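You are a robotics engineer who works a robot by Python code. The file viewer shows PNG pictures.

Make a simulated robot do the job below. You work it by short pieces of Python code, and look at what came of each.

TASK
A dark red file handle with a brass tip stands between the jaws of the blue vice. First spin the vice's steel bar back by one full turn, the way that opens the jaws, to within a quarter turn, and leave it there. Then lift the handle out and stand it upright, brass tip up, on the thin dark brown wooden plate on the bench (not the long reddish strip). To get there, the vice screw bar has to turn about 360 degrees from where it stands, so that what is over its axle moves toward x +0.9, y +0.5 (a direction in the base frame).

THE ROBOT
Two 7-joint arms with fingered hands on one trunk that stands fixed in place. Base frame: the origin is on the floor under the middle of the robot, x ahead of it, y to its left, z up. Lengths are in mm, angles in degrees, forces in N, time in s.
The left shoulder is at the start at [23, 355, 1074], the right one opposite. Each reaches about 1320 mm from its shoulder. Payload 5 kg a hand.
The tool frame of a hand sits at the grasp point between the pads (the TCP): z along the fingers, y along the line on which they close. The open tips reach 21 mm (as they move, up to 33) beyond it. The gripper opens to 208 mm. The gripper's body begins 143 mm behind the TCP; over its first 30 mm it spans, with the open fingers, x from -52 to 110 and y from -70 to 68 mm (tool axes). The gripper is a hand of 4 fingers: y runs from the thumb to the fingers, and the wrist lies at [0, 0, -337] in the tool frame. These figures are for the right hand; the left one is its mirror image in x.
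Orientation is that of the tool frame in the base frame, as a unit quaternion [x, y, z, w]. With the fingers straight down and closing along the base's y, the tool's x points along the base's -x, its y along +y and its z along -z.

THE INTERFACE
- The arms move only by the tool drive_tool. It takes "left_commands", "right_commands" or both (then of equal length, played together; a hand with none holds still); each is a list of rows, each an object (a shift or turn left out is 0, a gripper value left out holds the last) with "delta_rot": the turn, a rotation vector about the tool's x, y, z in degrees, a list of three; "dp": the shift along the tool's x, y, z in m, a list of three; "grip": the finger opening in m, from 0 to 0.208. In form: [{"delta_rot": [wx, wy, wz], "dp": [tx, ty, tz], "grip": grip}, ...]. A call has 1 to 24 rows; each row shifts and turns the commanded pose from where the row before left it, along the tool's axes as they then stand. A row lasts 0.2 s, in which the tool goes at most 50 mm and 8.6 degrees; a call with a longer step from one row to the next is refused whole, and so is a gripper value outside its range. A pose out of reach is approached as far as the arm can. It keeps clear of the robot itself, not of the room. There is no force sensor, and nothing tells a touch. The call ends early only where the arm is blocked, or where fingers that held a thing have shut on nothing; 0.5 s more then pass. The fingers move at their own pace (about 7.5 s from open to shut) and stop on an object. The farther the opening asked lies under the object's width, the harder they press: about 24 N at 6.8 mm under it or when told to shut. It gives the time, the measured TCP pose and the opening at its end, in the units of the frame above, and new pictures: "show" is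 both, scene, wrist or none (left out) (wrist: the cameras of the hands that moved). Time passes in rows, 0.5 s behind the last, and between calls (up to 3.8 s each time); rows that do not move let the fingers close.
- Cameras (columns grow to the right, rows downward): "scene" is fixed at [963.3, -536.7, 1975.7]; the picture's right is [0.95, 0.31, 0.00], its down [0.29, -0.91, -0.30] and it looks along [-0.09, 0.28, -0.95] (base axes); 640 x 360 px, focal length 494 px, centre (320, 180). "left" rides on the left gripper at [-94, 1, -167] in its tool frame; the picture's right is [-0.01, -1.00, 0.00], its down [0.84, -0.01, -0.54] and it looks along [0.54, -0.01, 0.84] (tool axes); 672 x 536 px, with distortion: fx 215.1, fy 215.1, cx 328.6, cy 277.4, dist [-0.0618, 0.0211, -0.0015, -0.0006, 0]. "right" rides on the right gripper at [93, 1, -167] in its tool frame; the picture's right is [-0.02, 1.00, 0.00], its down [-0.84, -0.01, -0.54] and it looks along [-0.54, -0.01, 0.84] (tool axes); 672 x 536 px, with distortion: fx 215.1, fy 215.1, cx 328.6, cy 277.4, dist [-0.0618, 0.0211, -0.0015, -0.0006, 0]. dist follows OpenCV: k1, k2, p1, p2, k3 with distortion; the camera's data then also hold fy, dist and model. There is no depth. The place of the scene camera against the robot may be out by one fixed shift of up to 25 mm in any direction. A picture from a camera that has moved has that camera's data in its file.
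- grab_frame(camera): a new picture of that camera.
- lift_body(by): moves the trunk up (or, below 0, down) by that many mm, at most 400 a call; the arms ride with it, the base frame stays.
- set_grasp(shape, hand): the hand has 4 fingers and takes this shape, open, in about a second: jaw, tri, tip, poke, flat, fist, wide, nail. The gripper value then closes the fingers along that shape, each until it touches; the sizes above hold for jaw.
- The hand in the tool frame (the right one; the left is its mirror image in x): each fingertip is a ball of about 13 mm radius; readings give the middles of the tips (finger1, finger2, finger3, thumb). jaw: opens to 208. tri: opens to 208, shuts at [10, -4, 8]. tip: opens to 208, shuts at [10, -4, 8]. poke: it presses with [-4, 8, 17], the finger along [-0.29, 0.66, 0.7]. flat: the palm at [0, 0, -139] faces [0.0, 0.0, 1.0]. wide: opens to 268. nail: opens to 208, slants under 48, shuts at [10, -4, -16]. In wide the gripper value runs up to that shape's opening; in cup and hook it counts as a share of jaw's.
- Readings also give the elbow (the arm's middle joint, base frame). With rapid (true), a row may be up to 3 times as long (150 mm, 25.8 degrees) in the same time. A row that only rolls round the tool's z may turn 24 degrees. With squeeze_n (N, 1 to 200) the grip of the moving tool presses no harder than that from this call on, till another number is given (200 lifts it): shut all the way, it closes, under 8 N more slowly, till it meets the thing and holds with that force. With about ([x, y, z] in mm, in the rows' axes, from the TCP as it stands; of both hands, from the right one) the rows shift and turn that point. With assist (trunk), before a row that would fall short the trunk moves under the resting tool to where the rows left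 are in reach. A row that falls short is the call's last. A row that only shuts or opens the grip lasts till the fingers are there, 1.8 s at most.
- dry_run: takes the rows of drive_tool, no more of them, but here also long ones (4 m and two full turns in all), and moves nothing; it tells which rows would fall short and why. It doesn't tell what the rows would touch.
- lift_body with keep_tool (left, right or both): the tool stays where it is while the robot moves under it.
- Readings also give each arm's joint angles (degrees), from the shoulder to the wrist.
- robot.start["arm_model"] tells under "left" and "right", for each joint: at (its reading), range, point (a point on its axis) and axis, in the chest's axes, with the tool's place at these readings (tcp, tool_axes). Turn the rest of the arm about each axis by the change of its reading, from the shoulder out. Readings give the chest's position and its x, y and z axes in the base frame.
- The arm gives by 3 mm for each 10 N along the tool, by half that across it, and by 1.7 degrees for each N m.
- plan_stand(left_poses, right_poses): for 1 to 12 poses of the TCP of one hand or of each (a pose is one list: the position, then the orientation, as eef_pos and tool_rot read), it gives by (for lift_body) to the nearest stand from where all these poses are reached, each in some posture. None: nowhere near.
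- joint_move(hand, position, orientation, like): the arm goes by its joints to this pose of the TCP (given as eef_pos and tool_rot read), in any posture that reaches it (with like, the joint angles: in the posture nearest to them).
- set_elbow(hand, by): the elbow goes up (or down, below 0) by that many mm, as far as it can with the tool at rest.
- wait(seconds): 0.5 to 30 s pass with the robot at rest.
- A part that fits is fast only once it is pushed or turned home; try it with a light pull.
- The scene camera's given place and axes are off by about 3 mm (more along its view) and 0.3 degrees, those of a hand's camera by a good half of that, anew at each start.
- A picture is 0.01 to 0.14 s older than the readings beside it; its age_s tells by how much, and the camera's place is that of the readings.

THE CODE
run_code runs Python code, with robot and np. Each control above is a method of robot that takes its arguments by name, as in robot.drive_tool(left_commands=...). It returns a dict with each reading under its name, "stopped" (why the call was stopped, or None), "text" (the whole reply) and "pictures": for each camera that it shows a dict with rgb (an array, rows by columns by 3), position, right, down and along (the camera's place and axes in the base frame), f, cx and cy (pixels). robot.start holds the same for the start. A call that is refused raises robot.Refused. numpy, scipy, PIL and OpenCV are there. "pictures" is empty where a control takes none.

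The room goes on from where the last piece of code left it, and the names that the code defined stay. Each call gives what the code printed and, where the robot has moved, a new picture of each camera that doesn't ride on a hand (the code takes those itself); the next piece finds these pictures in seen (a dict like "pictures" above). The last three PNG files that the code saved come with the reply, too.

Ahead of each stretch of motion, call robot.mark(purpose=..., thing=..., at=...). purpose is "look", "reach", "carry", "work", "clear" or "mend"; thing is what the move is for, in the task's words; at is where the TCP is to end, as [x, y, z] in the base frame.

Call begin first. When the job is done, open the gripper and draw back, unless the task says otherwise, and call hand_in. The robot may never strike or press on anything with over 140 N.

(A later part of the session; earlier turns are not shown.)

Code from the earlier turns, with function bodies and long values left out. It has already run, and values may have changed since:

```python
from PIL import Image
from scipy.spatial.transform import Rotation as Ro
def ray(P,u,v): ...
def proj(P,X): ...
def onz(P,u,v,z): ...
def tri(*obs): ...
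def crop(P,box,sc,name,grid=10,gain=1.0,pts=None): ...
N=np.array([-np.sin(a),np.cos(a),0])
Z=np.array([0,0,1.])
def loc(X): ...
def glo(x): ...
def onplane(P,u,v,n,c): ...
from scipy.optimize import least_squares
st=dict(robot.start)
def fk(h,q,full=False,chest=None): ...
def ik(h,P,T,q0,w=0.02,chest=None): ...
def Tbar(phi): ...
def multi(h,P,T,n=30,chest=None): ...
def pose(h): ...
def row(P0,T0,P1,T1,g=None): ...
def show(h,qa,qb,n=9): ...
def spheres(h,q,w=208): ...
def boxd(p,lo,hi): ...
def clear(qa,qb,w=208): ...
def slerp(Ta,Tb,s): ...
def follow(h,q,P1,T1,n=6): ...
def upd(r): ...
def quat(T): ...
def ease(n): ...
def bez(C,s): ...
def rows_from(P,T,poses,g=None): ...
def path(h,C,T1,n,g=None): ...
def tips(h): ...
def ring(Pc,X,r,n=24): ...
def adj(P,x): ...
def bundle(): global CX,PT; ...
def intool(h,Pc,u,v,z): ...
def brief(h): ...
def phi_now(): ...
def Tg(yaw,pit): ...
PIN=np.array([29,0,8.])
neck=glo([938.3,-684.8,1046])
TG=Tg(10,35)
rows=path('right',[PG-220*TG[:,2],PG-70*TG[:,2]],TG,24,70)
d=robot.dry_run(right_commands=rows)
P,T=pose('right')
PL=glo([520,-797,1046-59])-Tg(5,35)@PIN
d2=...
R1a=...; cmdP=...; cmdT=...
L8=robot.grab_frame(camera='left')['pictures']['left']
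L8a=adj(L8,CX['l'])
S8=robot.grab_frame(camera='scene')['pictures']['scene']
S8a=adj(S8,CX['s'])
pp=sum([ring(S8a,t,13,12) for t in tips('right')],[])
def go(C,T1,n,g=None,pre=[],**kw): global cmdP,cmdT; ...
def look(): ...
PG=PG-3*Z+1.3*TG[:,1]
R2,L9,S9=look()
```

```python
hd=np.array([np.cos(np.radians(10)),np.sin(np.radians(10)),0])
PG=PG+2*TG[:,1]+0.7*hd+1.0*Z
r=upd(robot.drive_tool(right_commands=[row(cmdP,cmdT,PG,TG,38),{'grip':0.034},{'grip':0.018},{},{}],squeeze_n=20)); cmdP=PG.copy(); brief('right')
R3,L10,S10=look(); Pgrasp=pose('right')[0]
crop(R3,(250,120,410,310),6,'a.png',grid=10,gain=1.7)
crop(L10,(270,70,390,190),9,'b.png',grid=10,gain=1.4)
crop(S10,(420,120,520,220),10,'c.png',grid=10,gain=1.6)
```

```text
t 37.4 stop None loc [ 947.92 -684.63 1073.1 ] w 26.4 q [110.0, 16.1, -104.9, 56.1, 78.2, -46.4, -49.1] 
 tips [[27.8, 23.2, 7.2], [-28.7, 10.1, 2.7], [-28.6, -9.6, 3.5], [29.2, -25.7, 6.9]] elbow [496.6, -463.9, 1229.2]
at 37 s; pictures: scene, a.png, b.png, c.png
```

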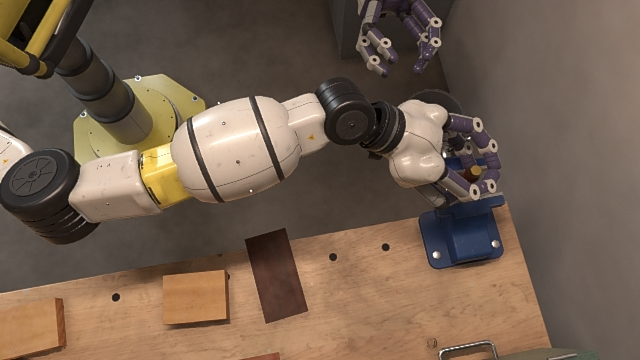

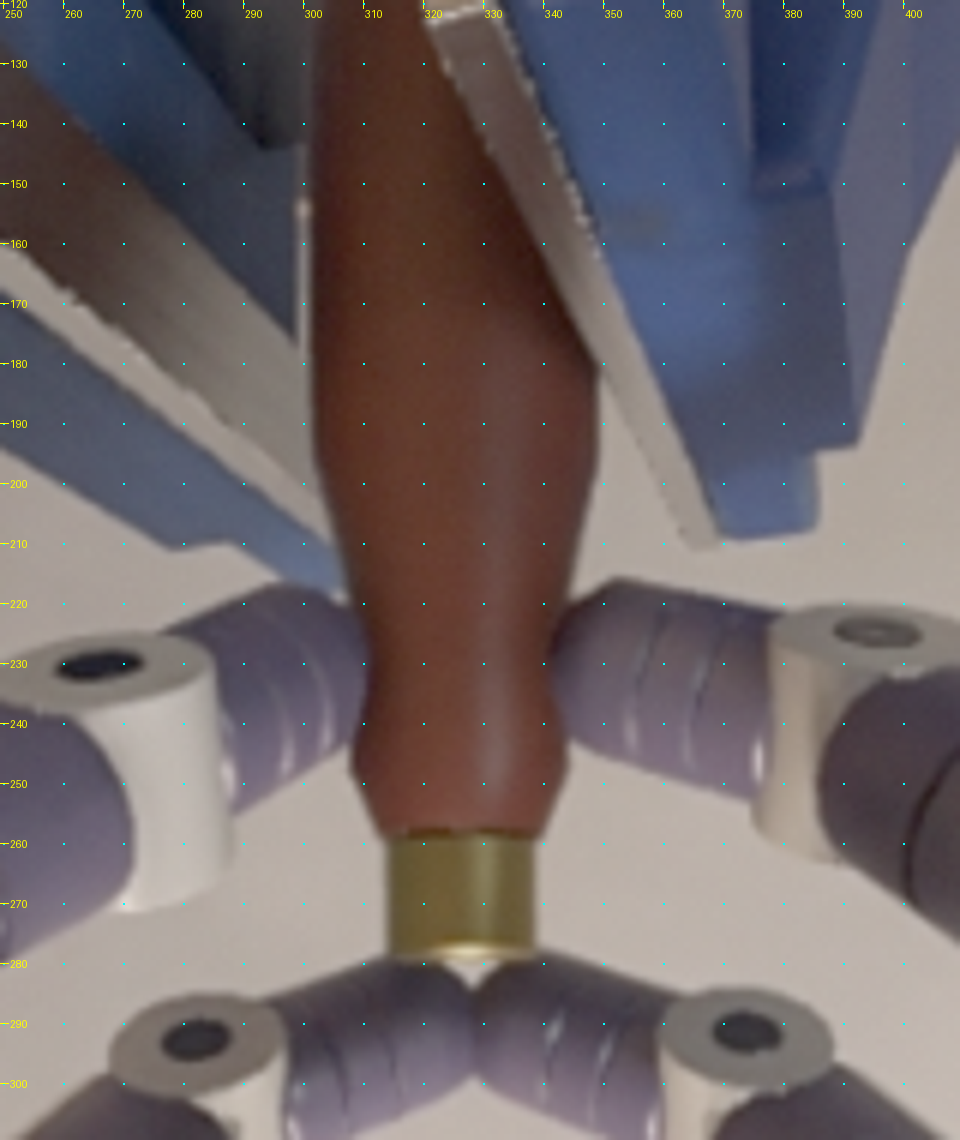

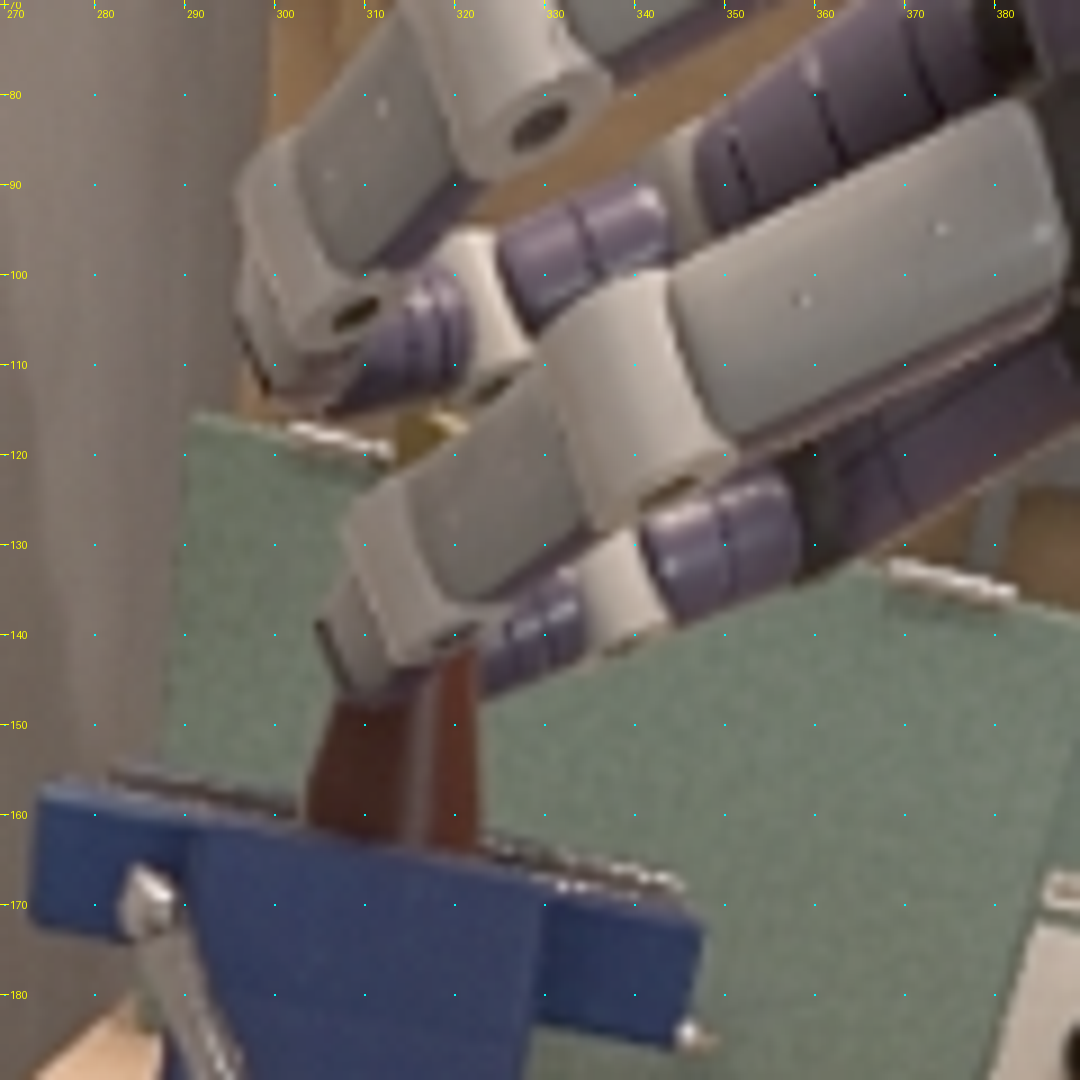

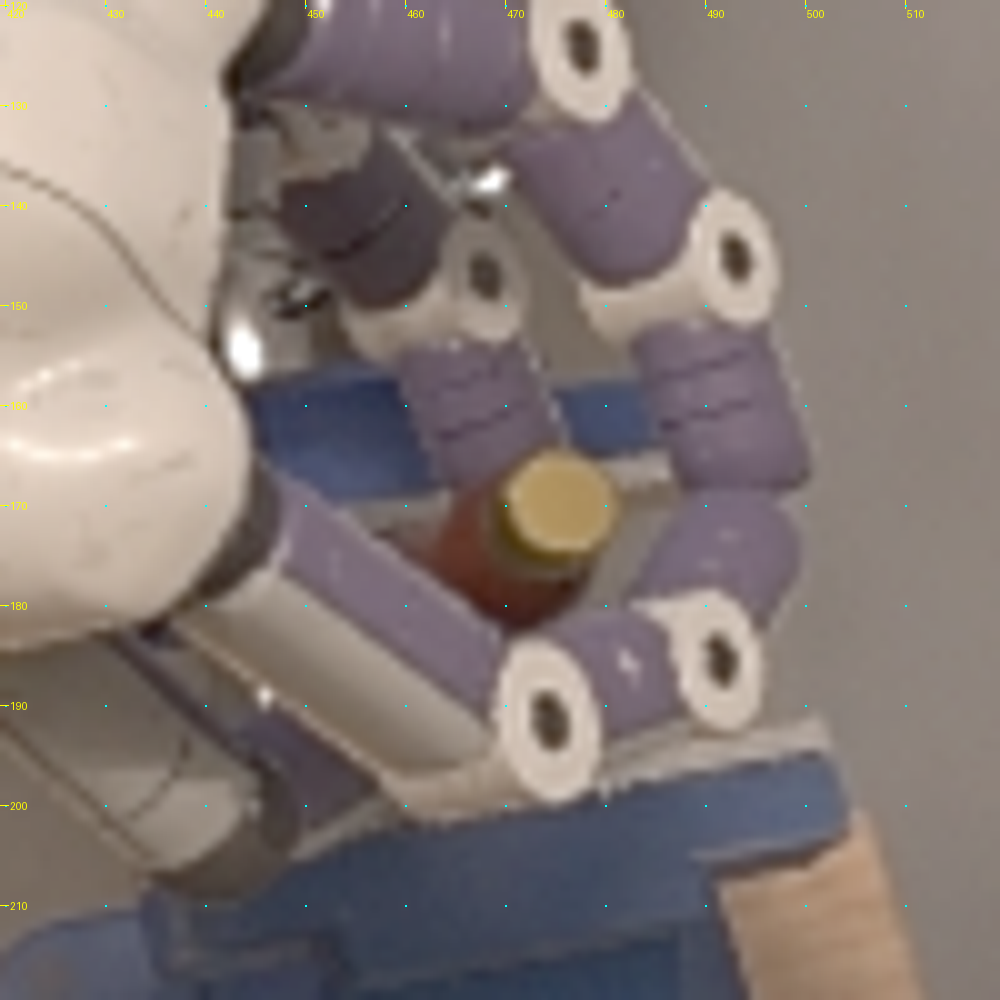

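```python
TP=Tg(5,35); spot=glo([519,-795,881.5])
PL=spot+Z*(1044-941)-TP@PIN
robot.mark(purpose='carry',thing='the dark red file handle',at=PL.round().tolist())
go([PG+95*Z],TG,10)
R4,L11,S11=look(); Plift=pose('right')[0]
crop(R4,(240,85,420,310),5,'a.png',grid=10,gain=1.7)
crop(L11,(260,20,400,180),7,'b.png',grid=10,gain=1.4,pts=[glo([938.3,-684,z]) for z in range(1036,1190,24)])
```

```text
t 39.8 stop None loc [ 948.63 -685.01 1167.5 ] w 25.9 q [113.9, 13.0, -102.0, 48.4, 84.9, -51.2, -57.6] 
 tips [[27.8, 23.2, 7.2], [-28.7, 10.1, 2.7], [-28.6, -9.6, 3.5], [29.2, -25.7, 6.9]] elbow [490.1, -435.1, 1265.2]
cmd [ 949.57 -685.05 1167.34]
at 40 s; pictures: scene, a.png, b.png
```

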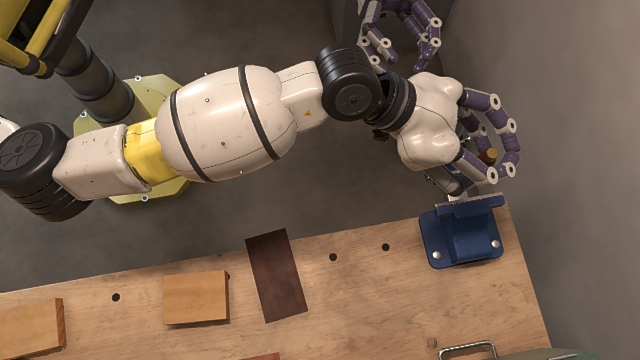

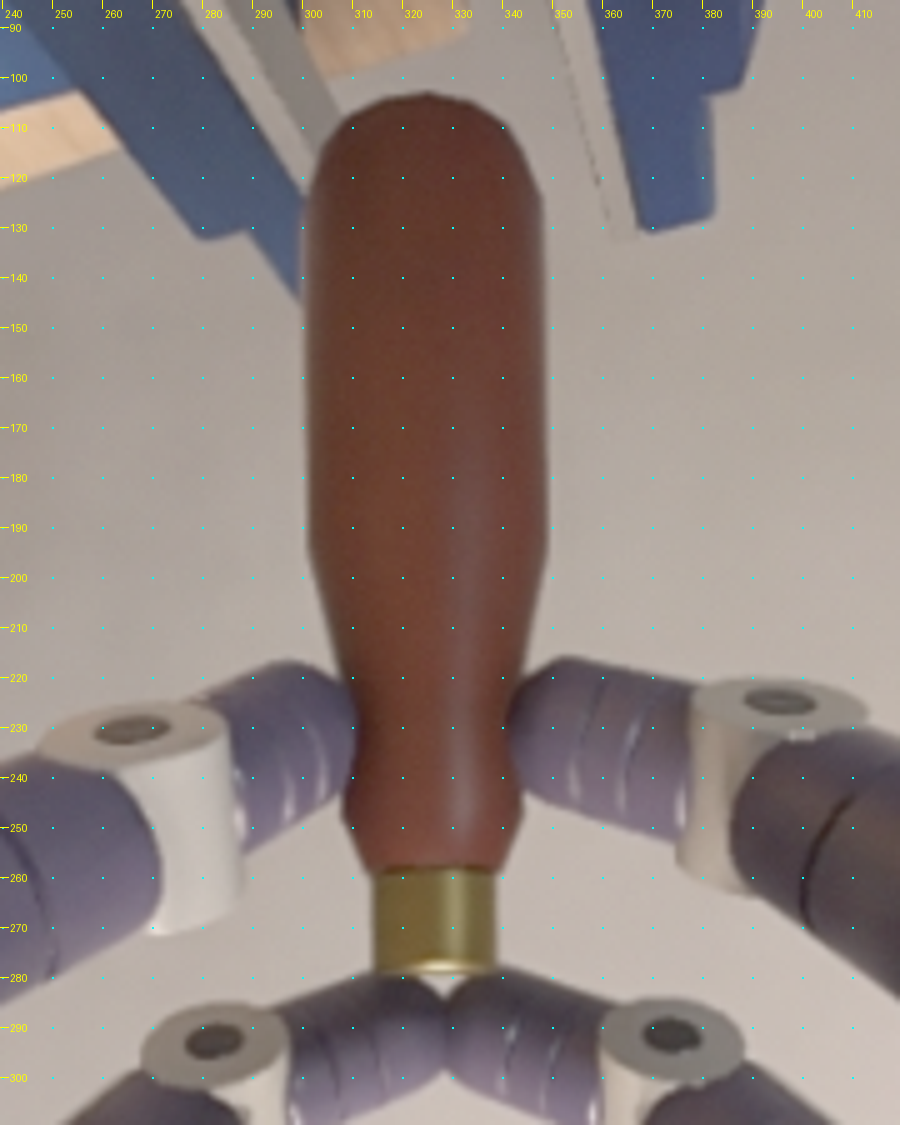

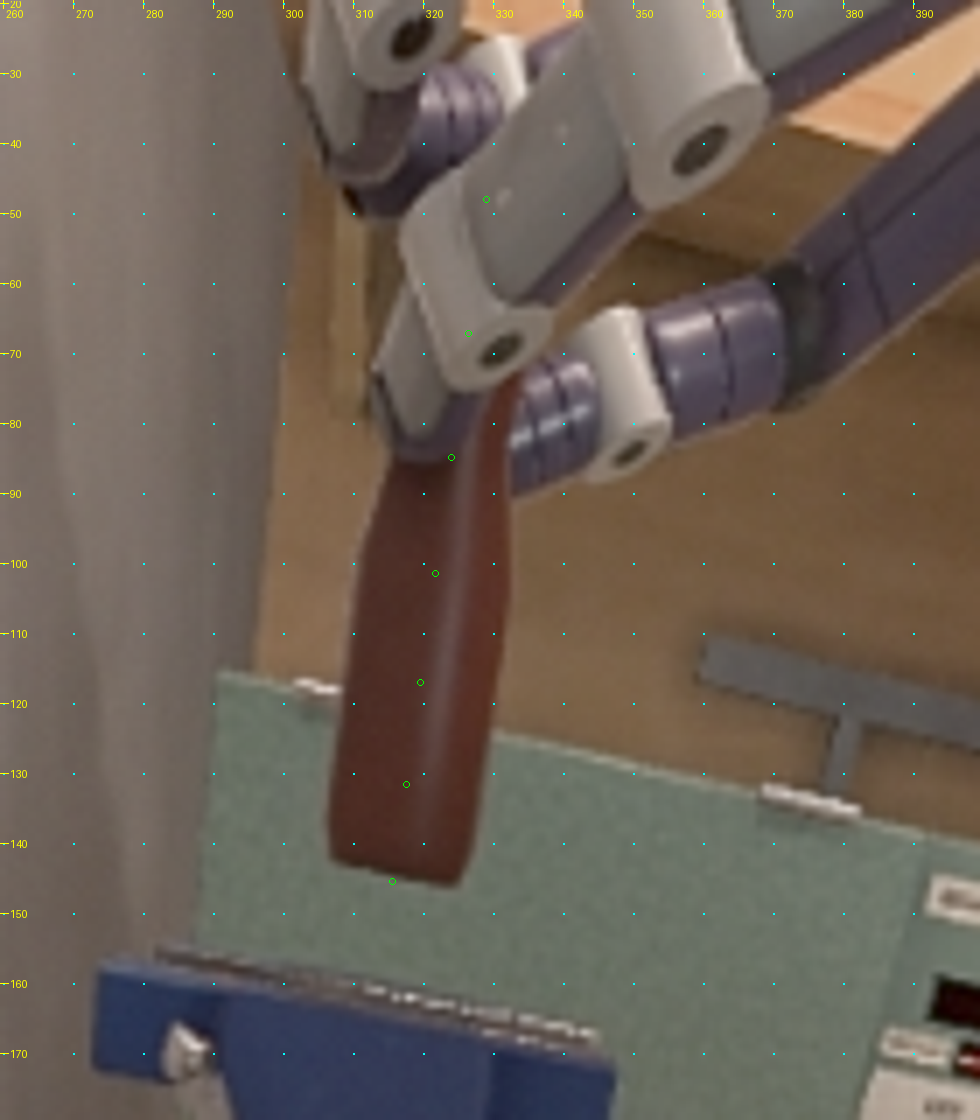

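```python
PL[2]=1012
c1=cmdP+(PL-cmdP)*[.6,.6,0]; 
go([c1,PL+120*Z,PL+15*Z],TP,22)
R5,L12,S12=look()
P,T=pose('right'); foot_t=TG.T@(glo([938.3,-684,1037])-Plift); foot=P+T@foot_t; print('foot',loc(foot))
plc=[PT[k] for k in ['pl_fl','pl_fr','pl_br','pl_bl']]
crop(R5,(150,0,510,330),4,'a.png',grid=20,gain=1.5,pts=plc+[foot,PT['hole3'],PT['hole4']])
crop(L12,(400,150,520,270),9,'b.png',grid=10,gain=1.4,pts=plc+[foot])
```

```text
t 44.7 stop None loc [ 525.94 -799.27 1026.8 ] w 26.3 q [123.4, 66.0, -111.2, 116.9, 62.1, -55.6, -33.0] 
 tips [[27.8, 23.2, 7.2], [-28.7, 10.1, 2.7], [-28.6, -9.6, 3.5], [29.4, -24.6, 6.5]] elbow [229.8, -806.3, 1192.9]
cmd [ 528.26 -798.99 1027.  ]
foot [ 515.34 -797.26  896.33]
at 45 s; pictures: scene, a.png, b.png
```

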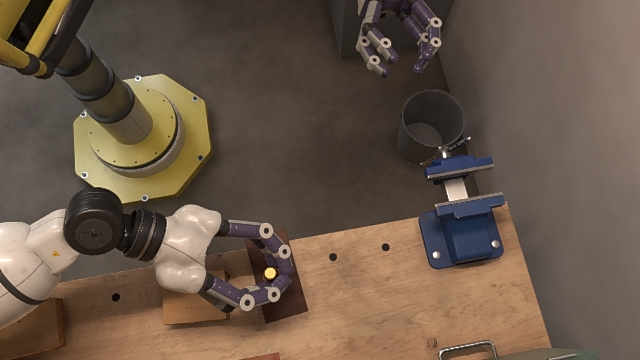

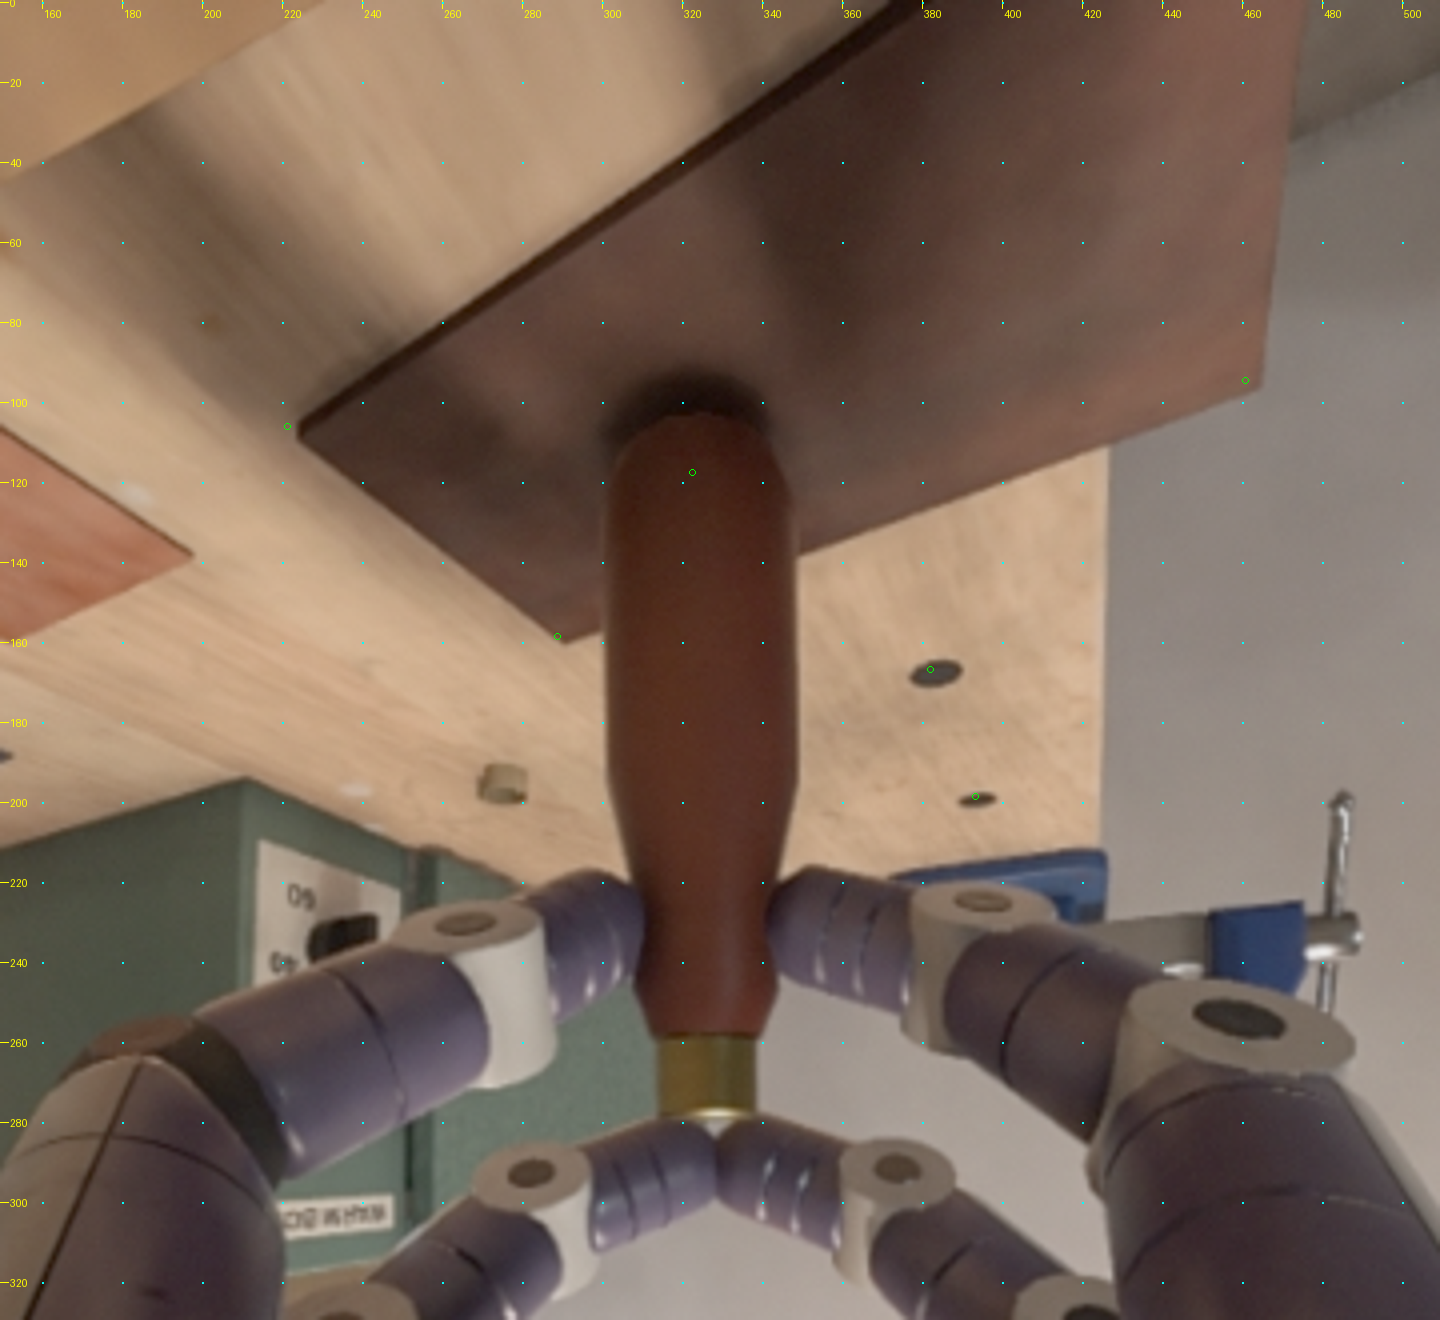

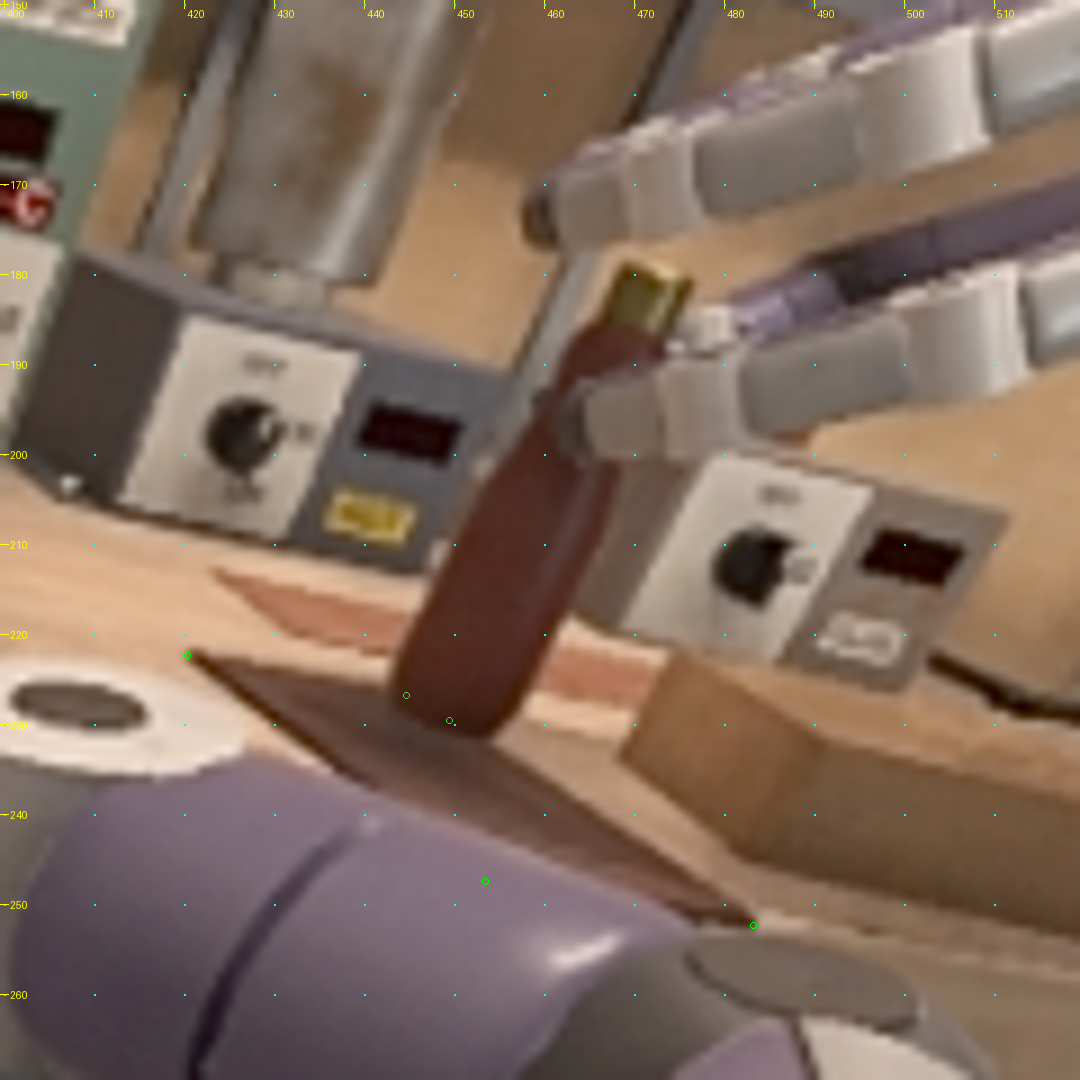

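```python
top=tri((L12,472.3,179.7),(R5,326,278)); ft=tri((L12,449,229.5),(R5,324.3,118)); print(loc(top[0]),top[1],loc(ft[0]),ft[1])
rf=np.linalg.norm(onplane(L11,306.7,142.3,N,-684)-onplane(L11,325.2,146.2,N,-684))/2; print('foot r',rf)
obs=[('pl_bl',(223.8,109)),('pl_br',(291,160.3)),('pl_fr',(465,96.3)),('hole3',(383.3,167.7)),('hole4',(393.7,199.2))]
r_=least_squares(lambda x:np.concatenate([proj(R5,PT[k]+x)[0]-p for k,p in obs]),np.zeros(3)); print('plate shift',r_.x,r_.fun)
h5=np.array([np.cos(np.radians(5)),np.sin(np.radians(5)),0])
print('foot front edge',loc(onplane(R5,324.5,102.3,h5,foot@h5-rf)))
print(np.degrees(Ro.from_matrix(pose('right')[1].T@TP).as_rotvec()))
```

```text
[ 519.91 -797.57 1038.04] [0.06 0.06] [ 516.98 -796.58  896.19] [0.42 0.42]
foot r 18.6164312101917
plate shift [-0.7   2.49  2.43] [-0.11 -0.99 -0.12 -0.13 -0.82  0.38  0.79  0.54  1.09  0.67]
foot front edge [ 499.07 -787.98  898.72]
[ 0.01 -0.18  0.03]
at 45 s; pictures: none, as the robot has not moved
```

```python
go([cmdP-16*Z],TP,6)
R6,L13,S13=look()
crop(R6,(260,70,400,300),5,'a.png',grid=10,gain=2.0)
crop(L13,(400,150,520,270),9,'b.png',grid=10,gain=1.8)
```

```text
t 46.2 stop None loc [ 527.81 -799.37 1014.7 ] w 26.4 q [123.3, 66.0, -112.5, 117.3, 60.6, -54.6, -31.7] 
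 tips [[29.5, 22.5, 6.0], [-28.7, 10.1, 2.7], [-28.6, -9.6, 3.5], [28.5, -24.2, 7.1]] elbow [234.5, -807.8, 1189.1]
cmd [ 528.26 -798.99 1011.  ]
at 46 s; pictures: scene, a.png, b.png
```

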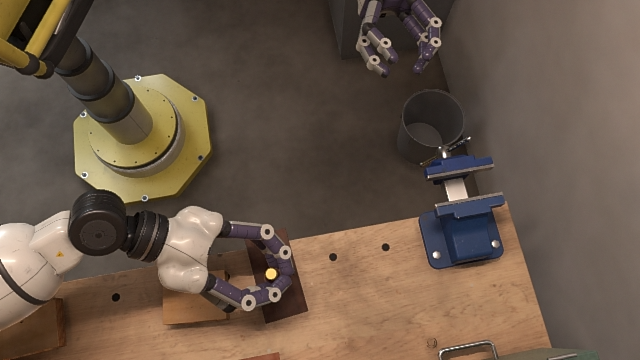

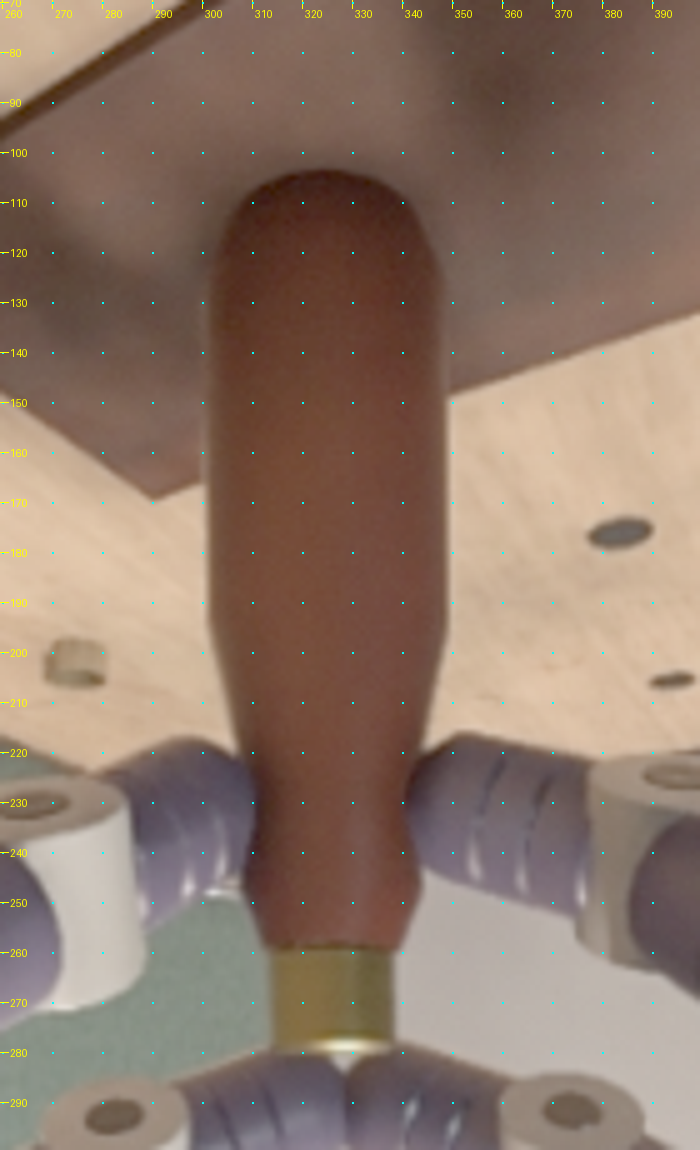

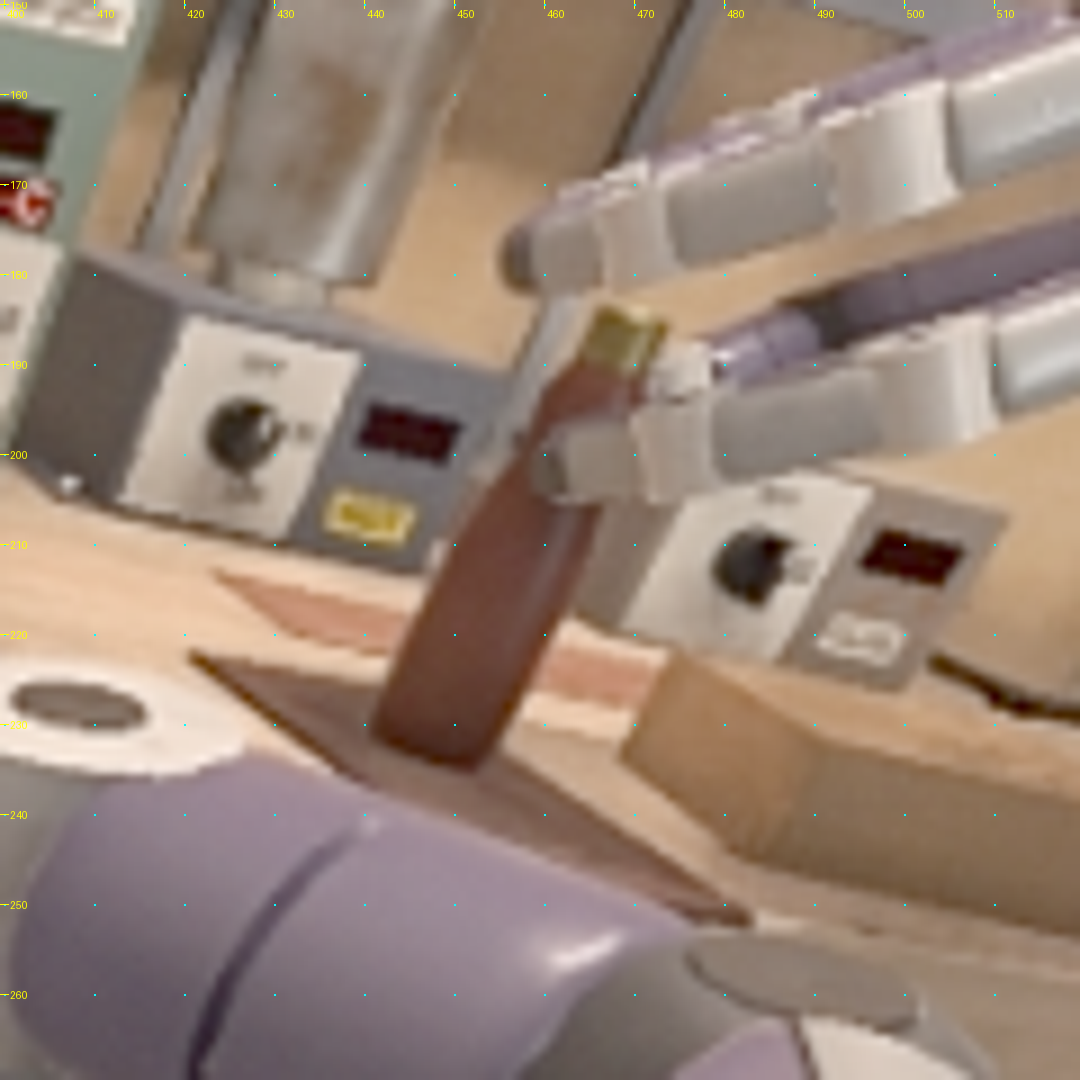

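```python
Pe=cmdP-130*TP[:,2]+70*Z
robot.mark(purpose='clear',thing='the dark red file handle',at=Pe.round().tolist())
r=upd(robot.drive_tool(right_commands=[{'grip':0.07}])); brief('right')
if min(abs(t[1]) for t in st['right_fingertips'])>40:
    go([cmdP-70*TP[:,2]+10*Z,Pe],TP,12,90)
R7,L14,S14=look()
crop(R7,(150,0,510,300),3,'a.png',grid=20,gain=1.5)
crop(L14,(240,100,520,280),5,'b.png',grid=20,gain=1.3)
Image.fromarray(S14['rgb']).resize((1600,900),Image.LANCZOS).save('c.png')
```

```text
t 47.5 stop None loc [ 527.45 -799.63 1012.3 ] w 69.7 q [123.1, 66.0, -112.6, 117.3, 60.5, -54.5, -31.7] 
 tips [[28.9, 47.5, 8.3], [-29.2, 47.5, 8.1], [-29.2, -47.6, 8.2], [29.3, -47.8, 9.0]] elbow [231.2, -808.4, 1188.6]
t 50.4 stop None loc [ 427.89 -756.93 1155.5 ] w 89.5 q [136.5, 71.4, -105.6, 122.9, 76.5, -68.4, -39.2] 
 tips [[28.8, 57.7, 8.5], [-29.4, 58.4, 7.9], [-28.4, -57.9, 7.9], [30.0, -58.9, 8.9]] elbow [167.3, -828.4, 1208.8]
cmd [ 430.45 -756.87 1155.56]
at 50 s; pictures: scene, a.png, b.png, c.png
```

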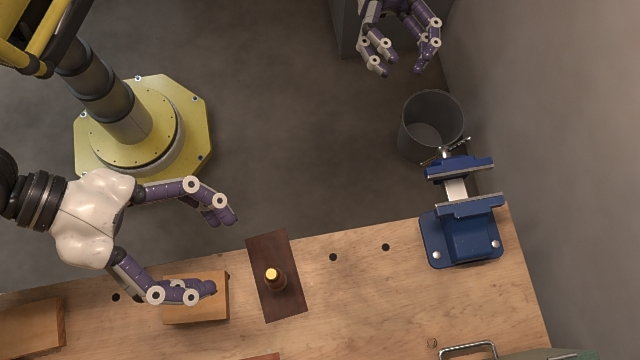

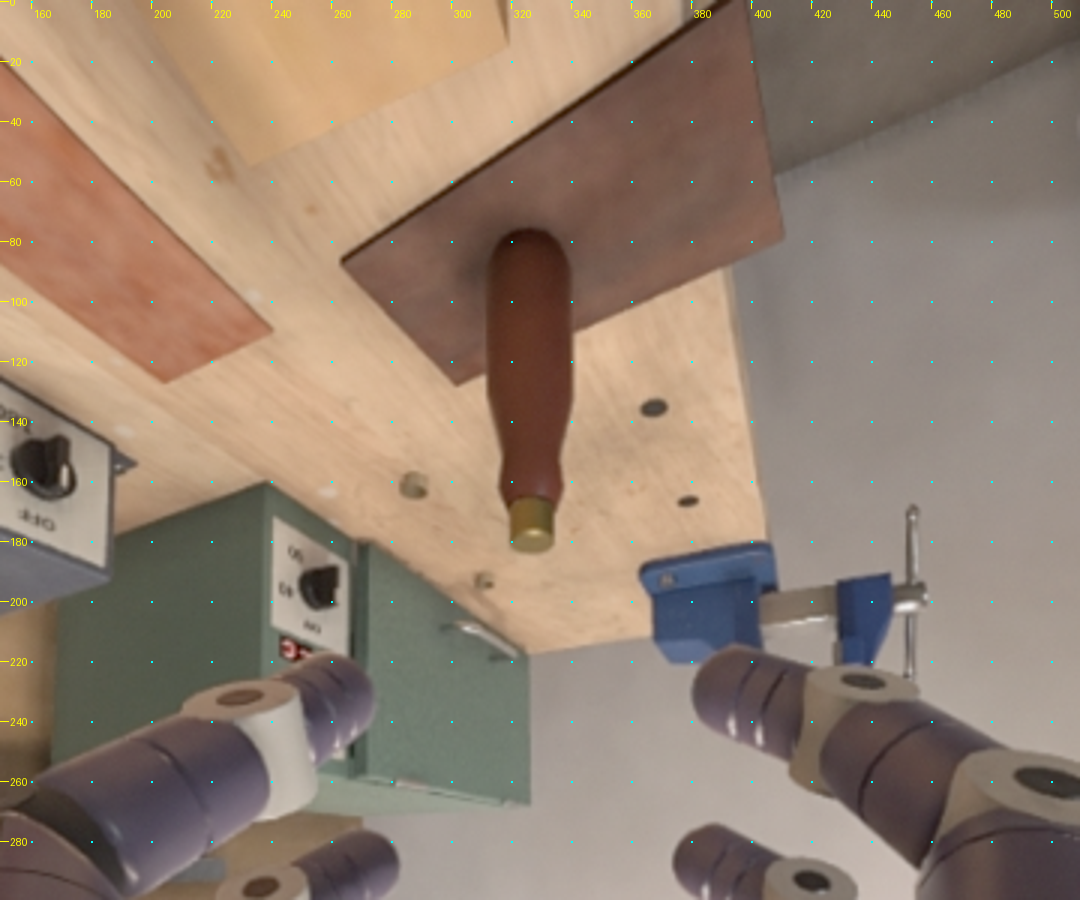

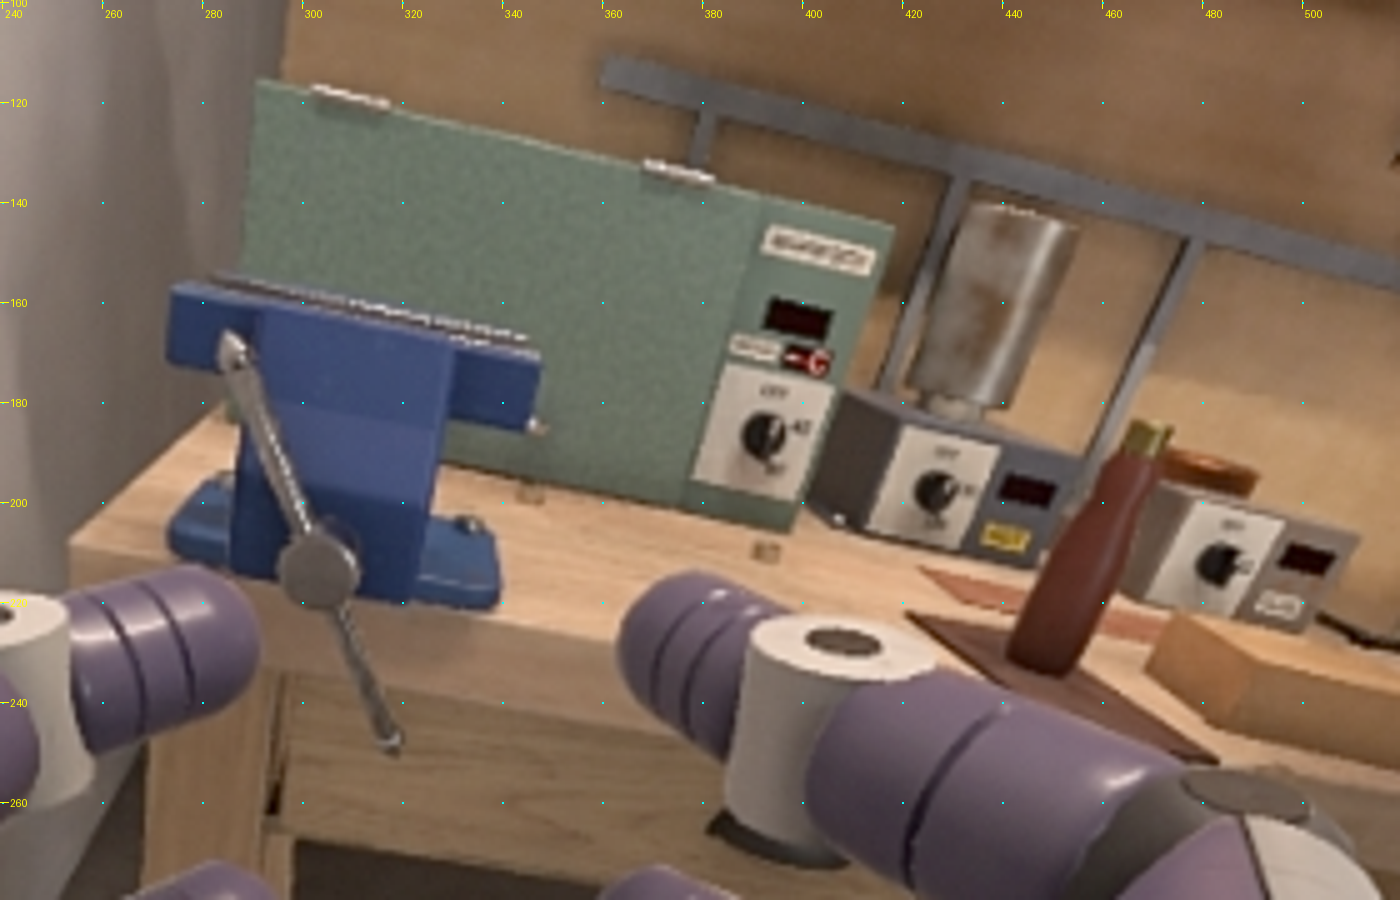

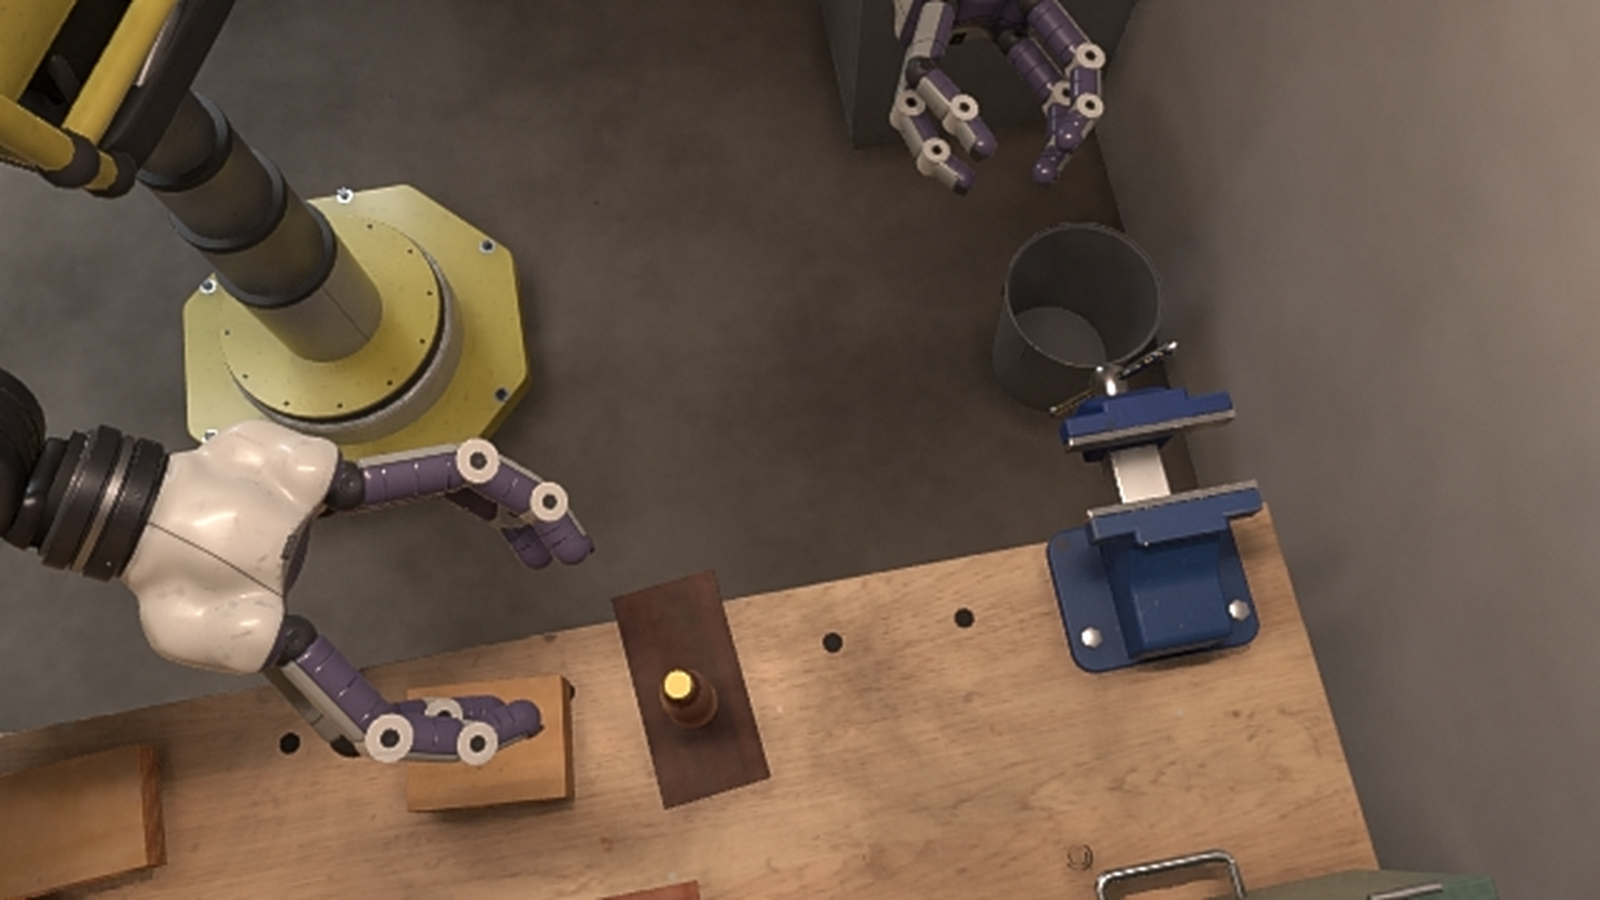

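Request:
hand_in()

```text
Handed in.
```

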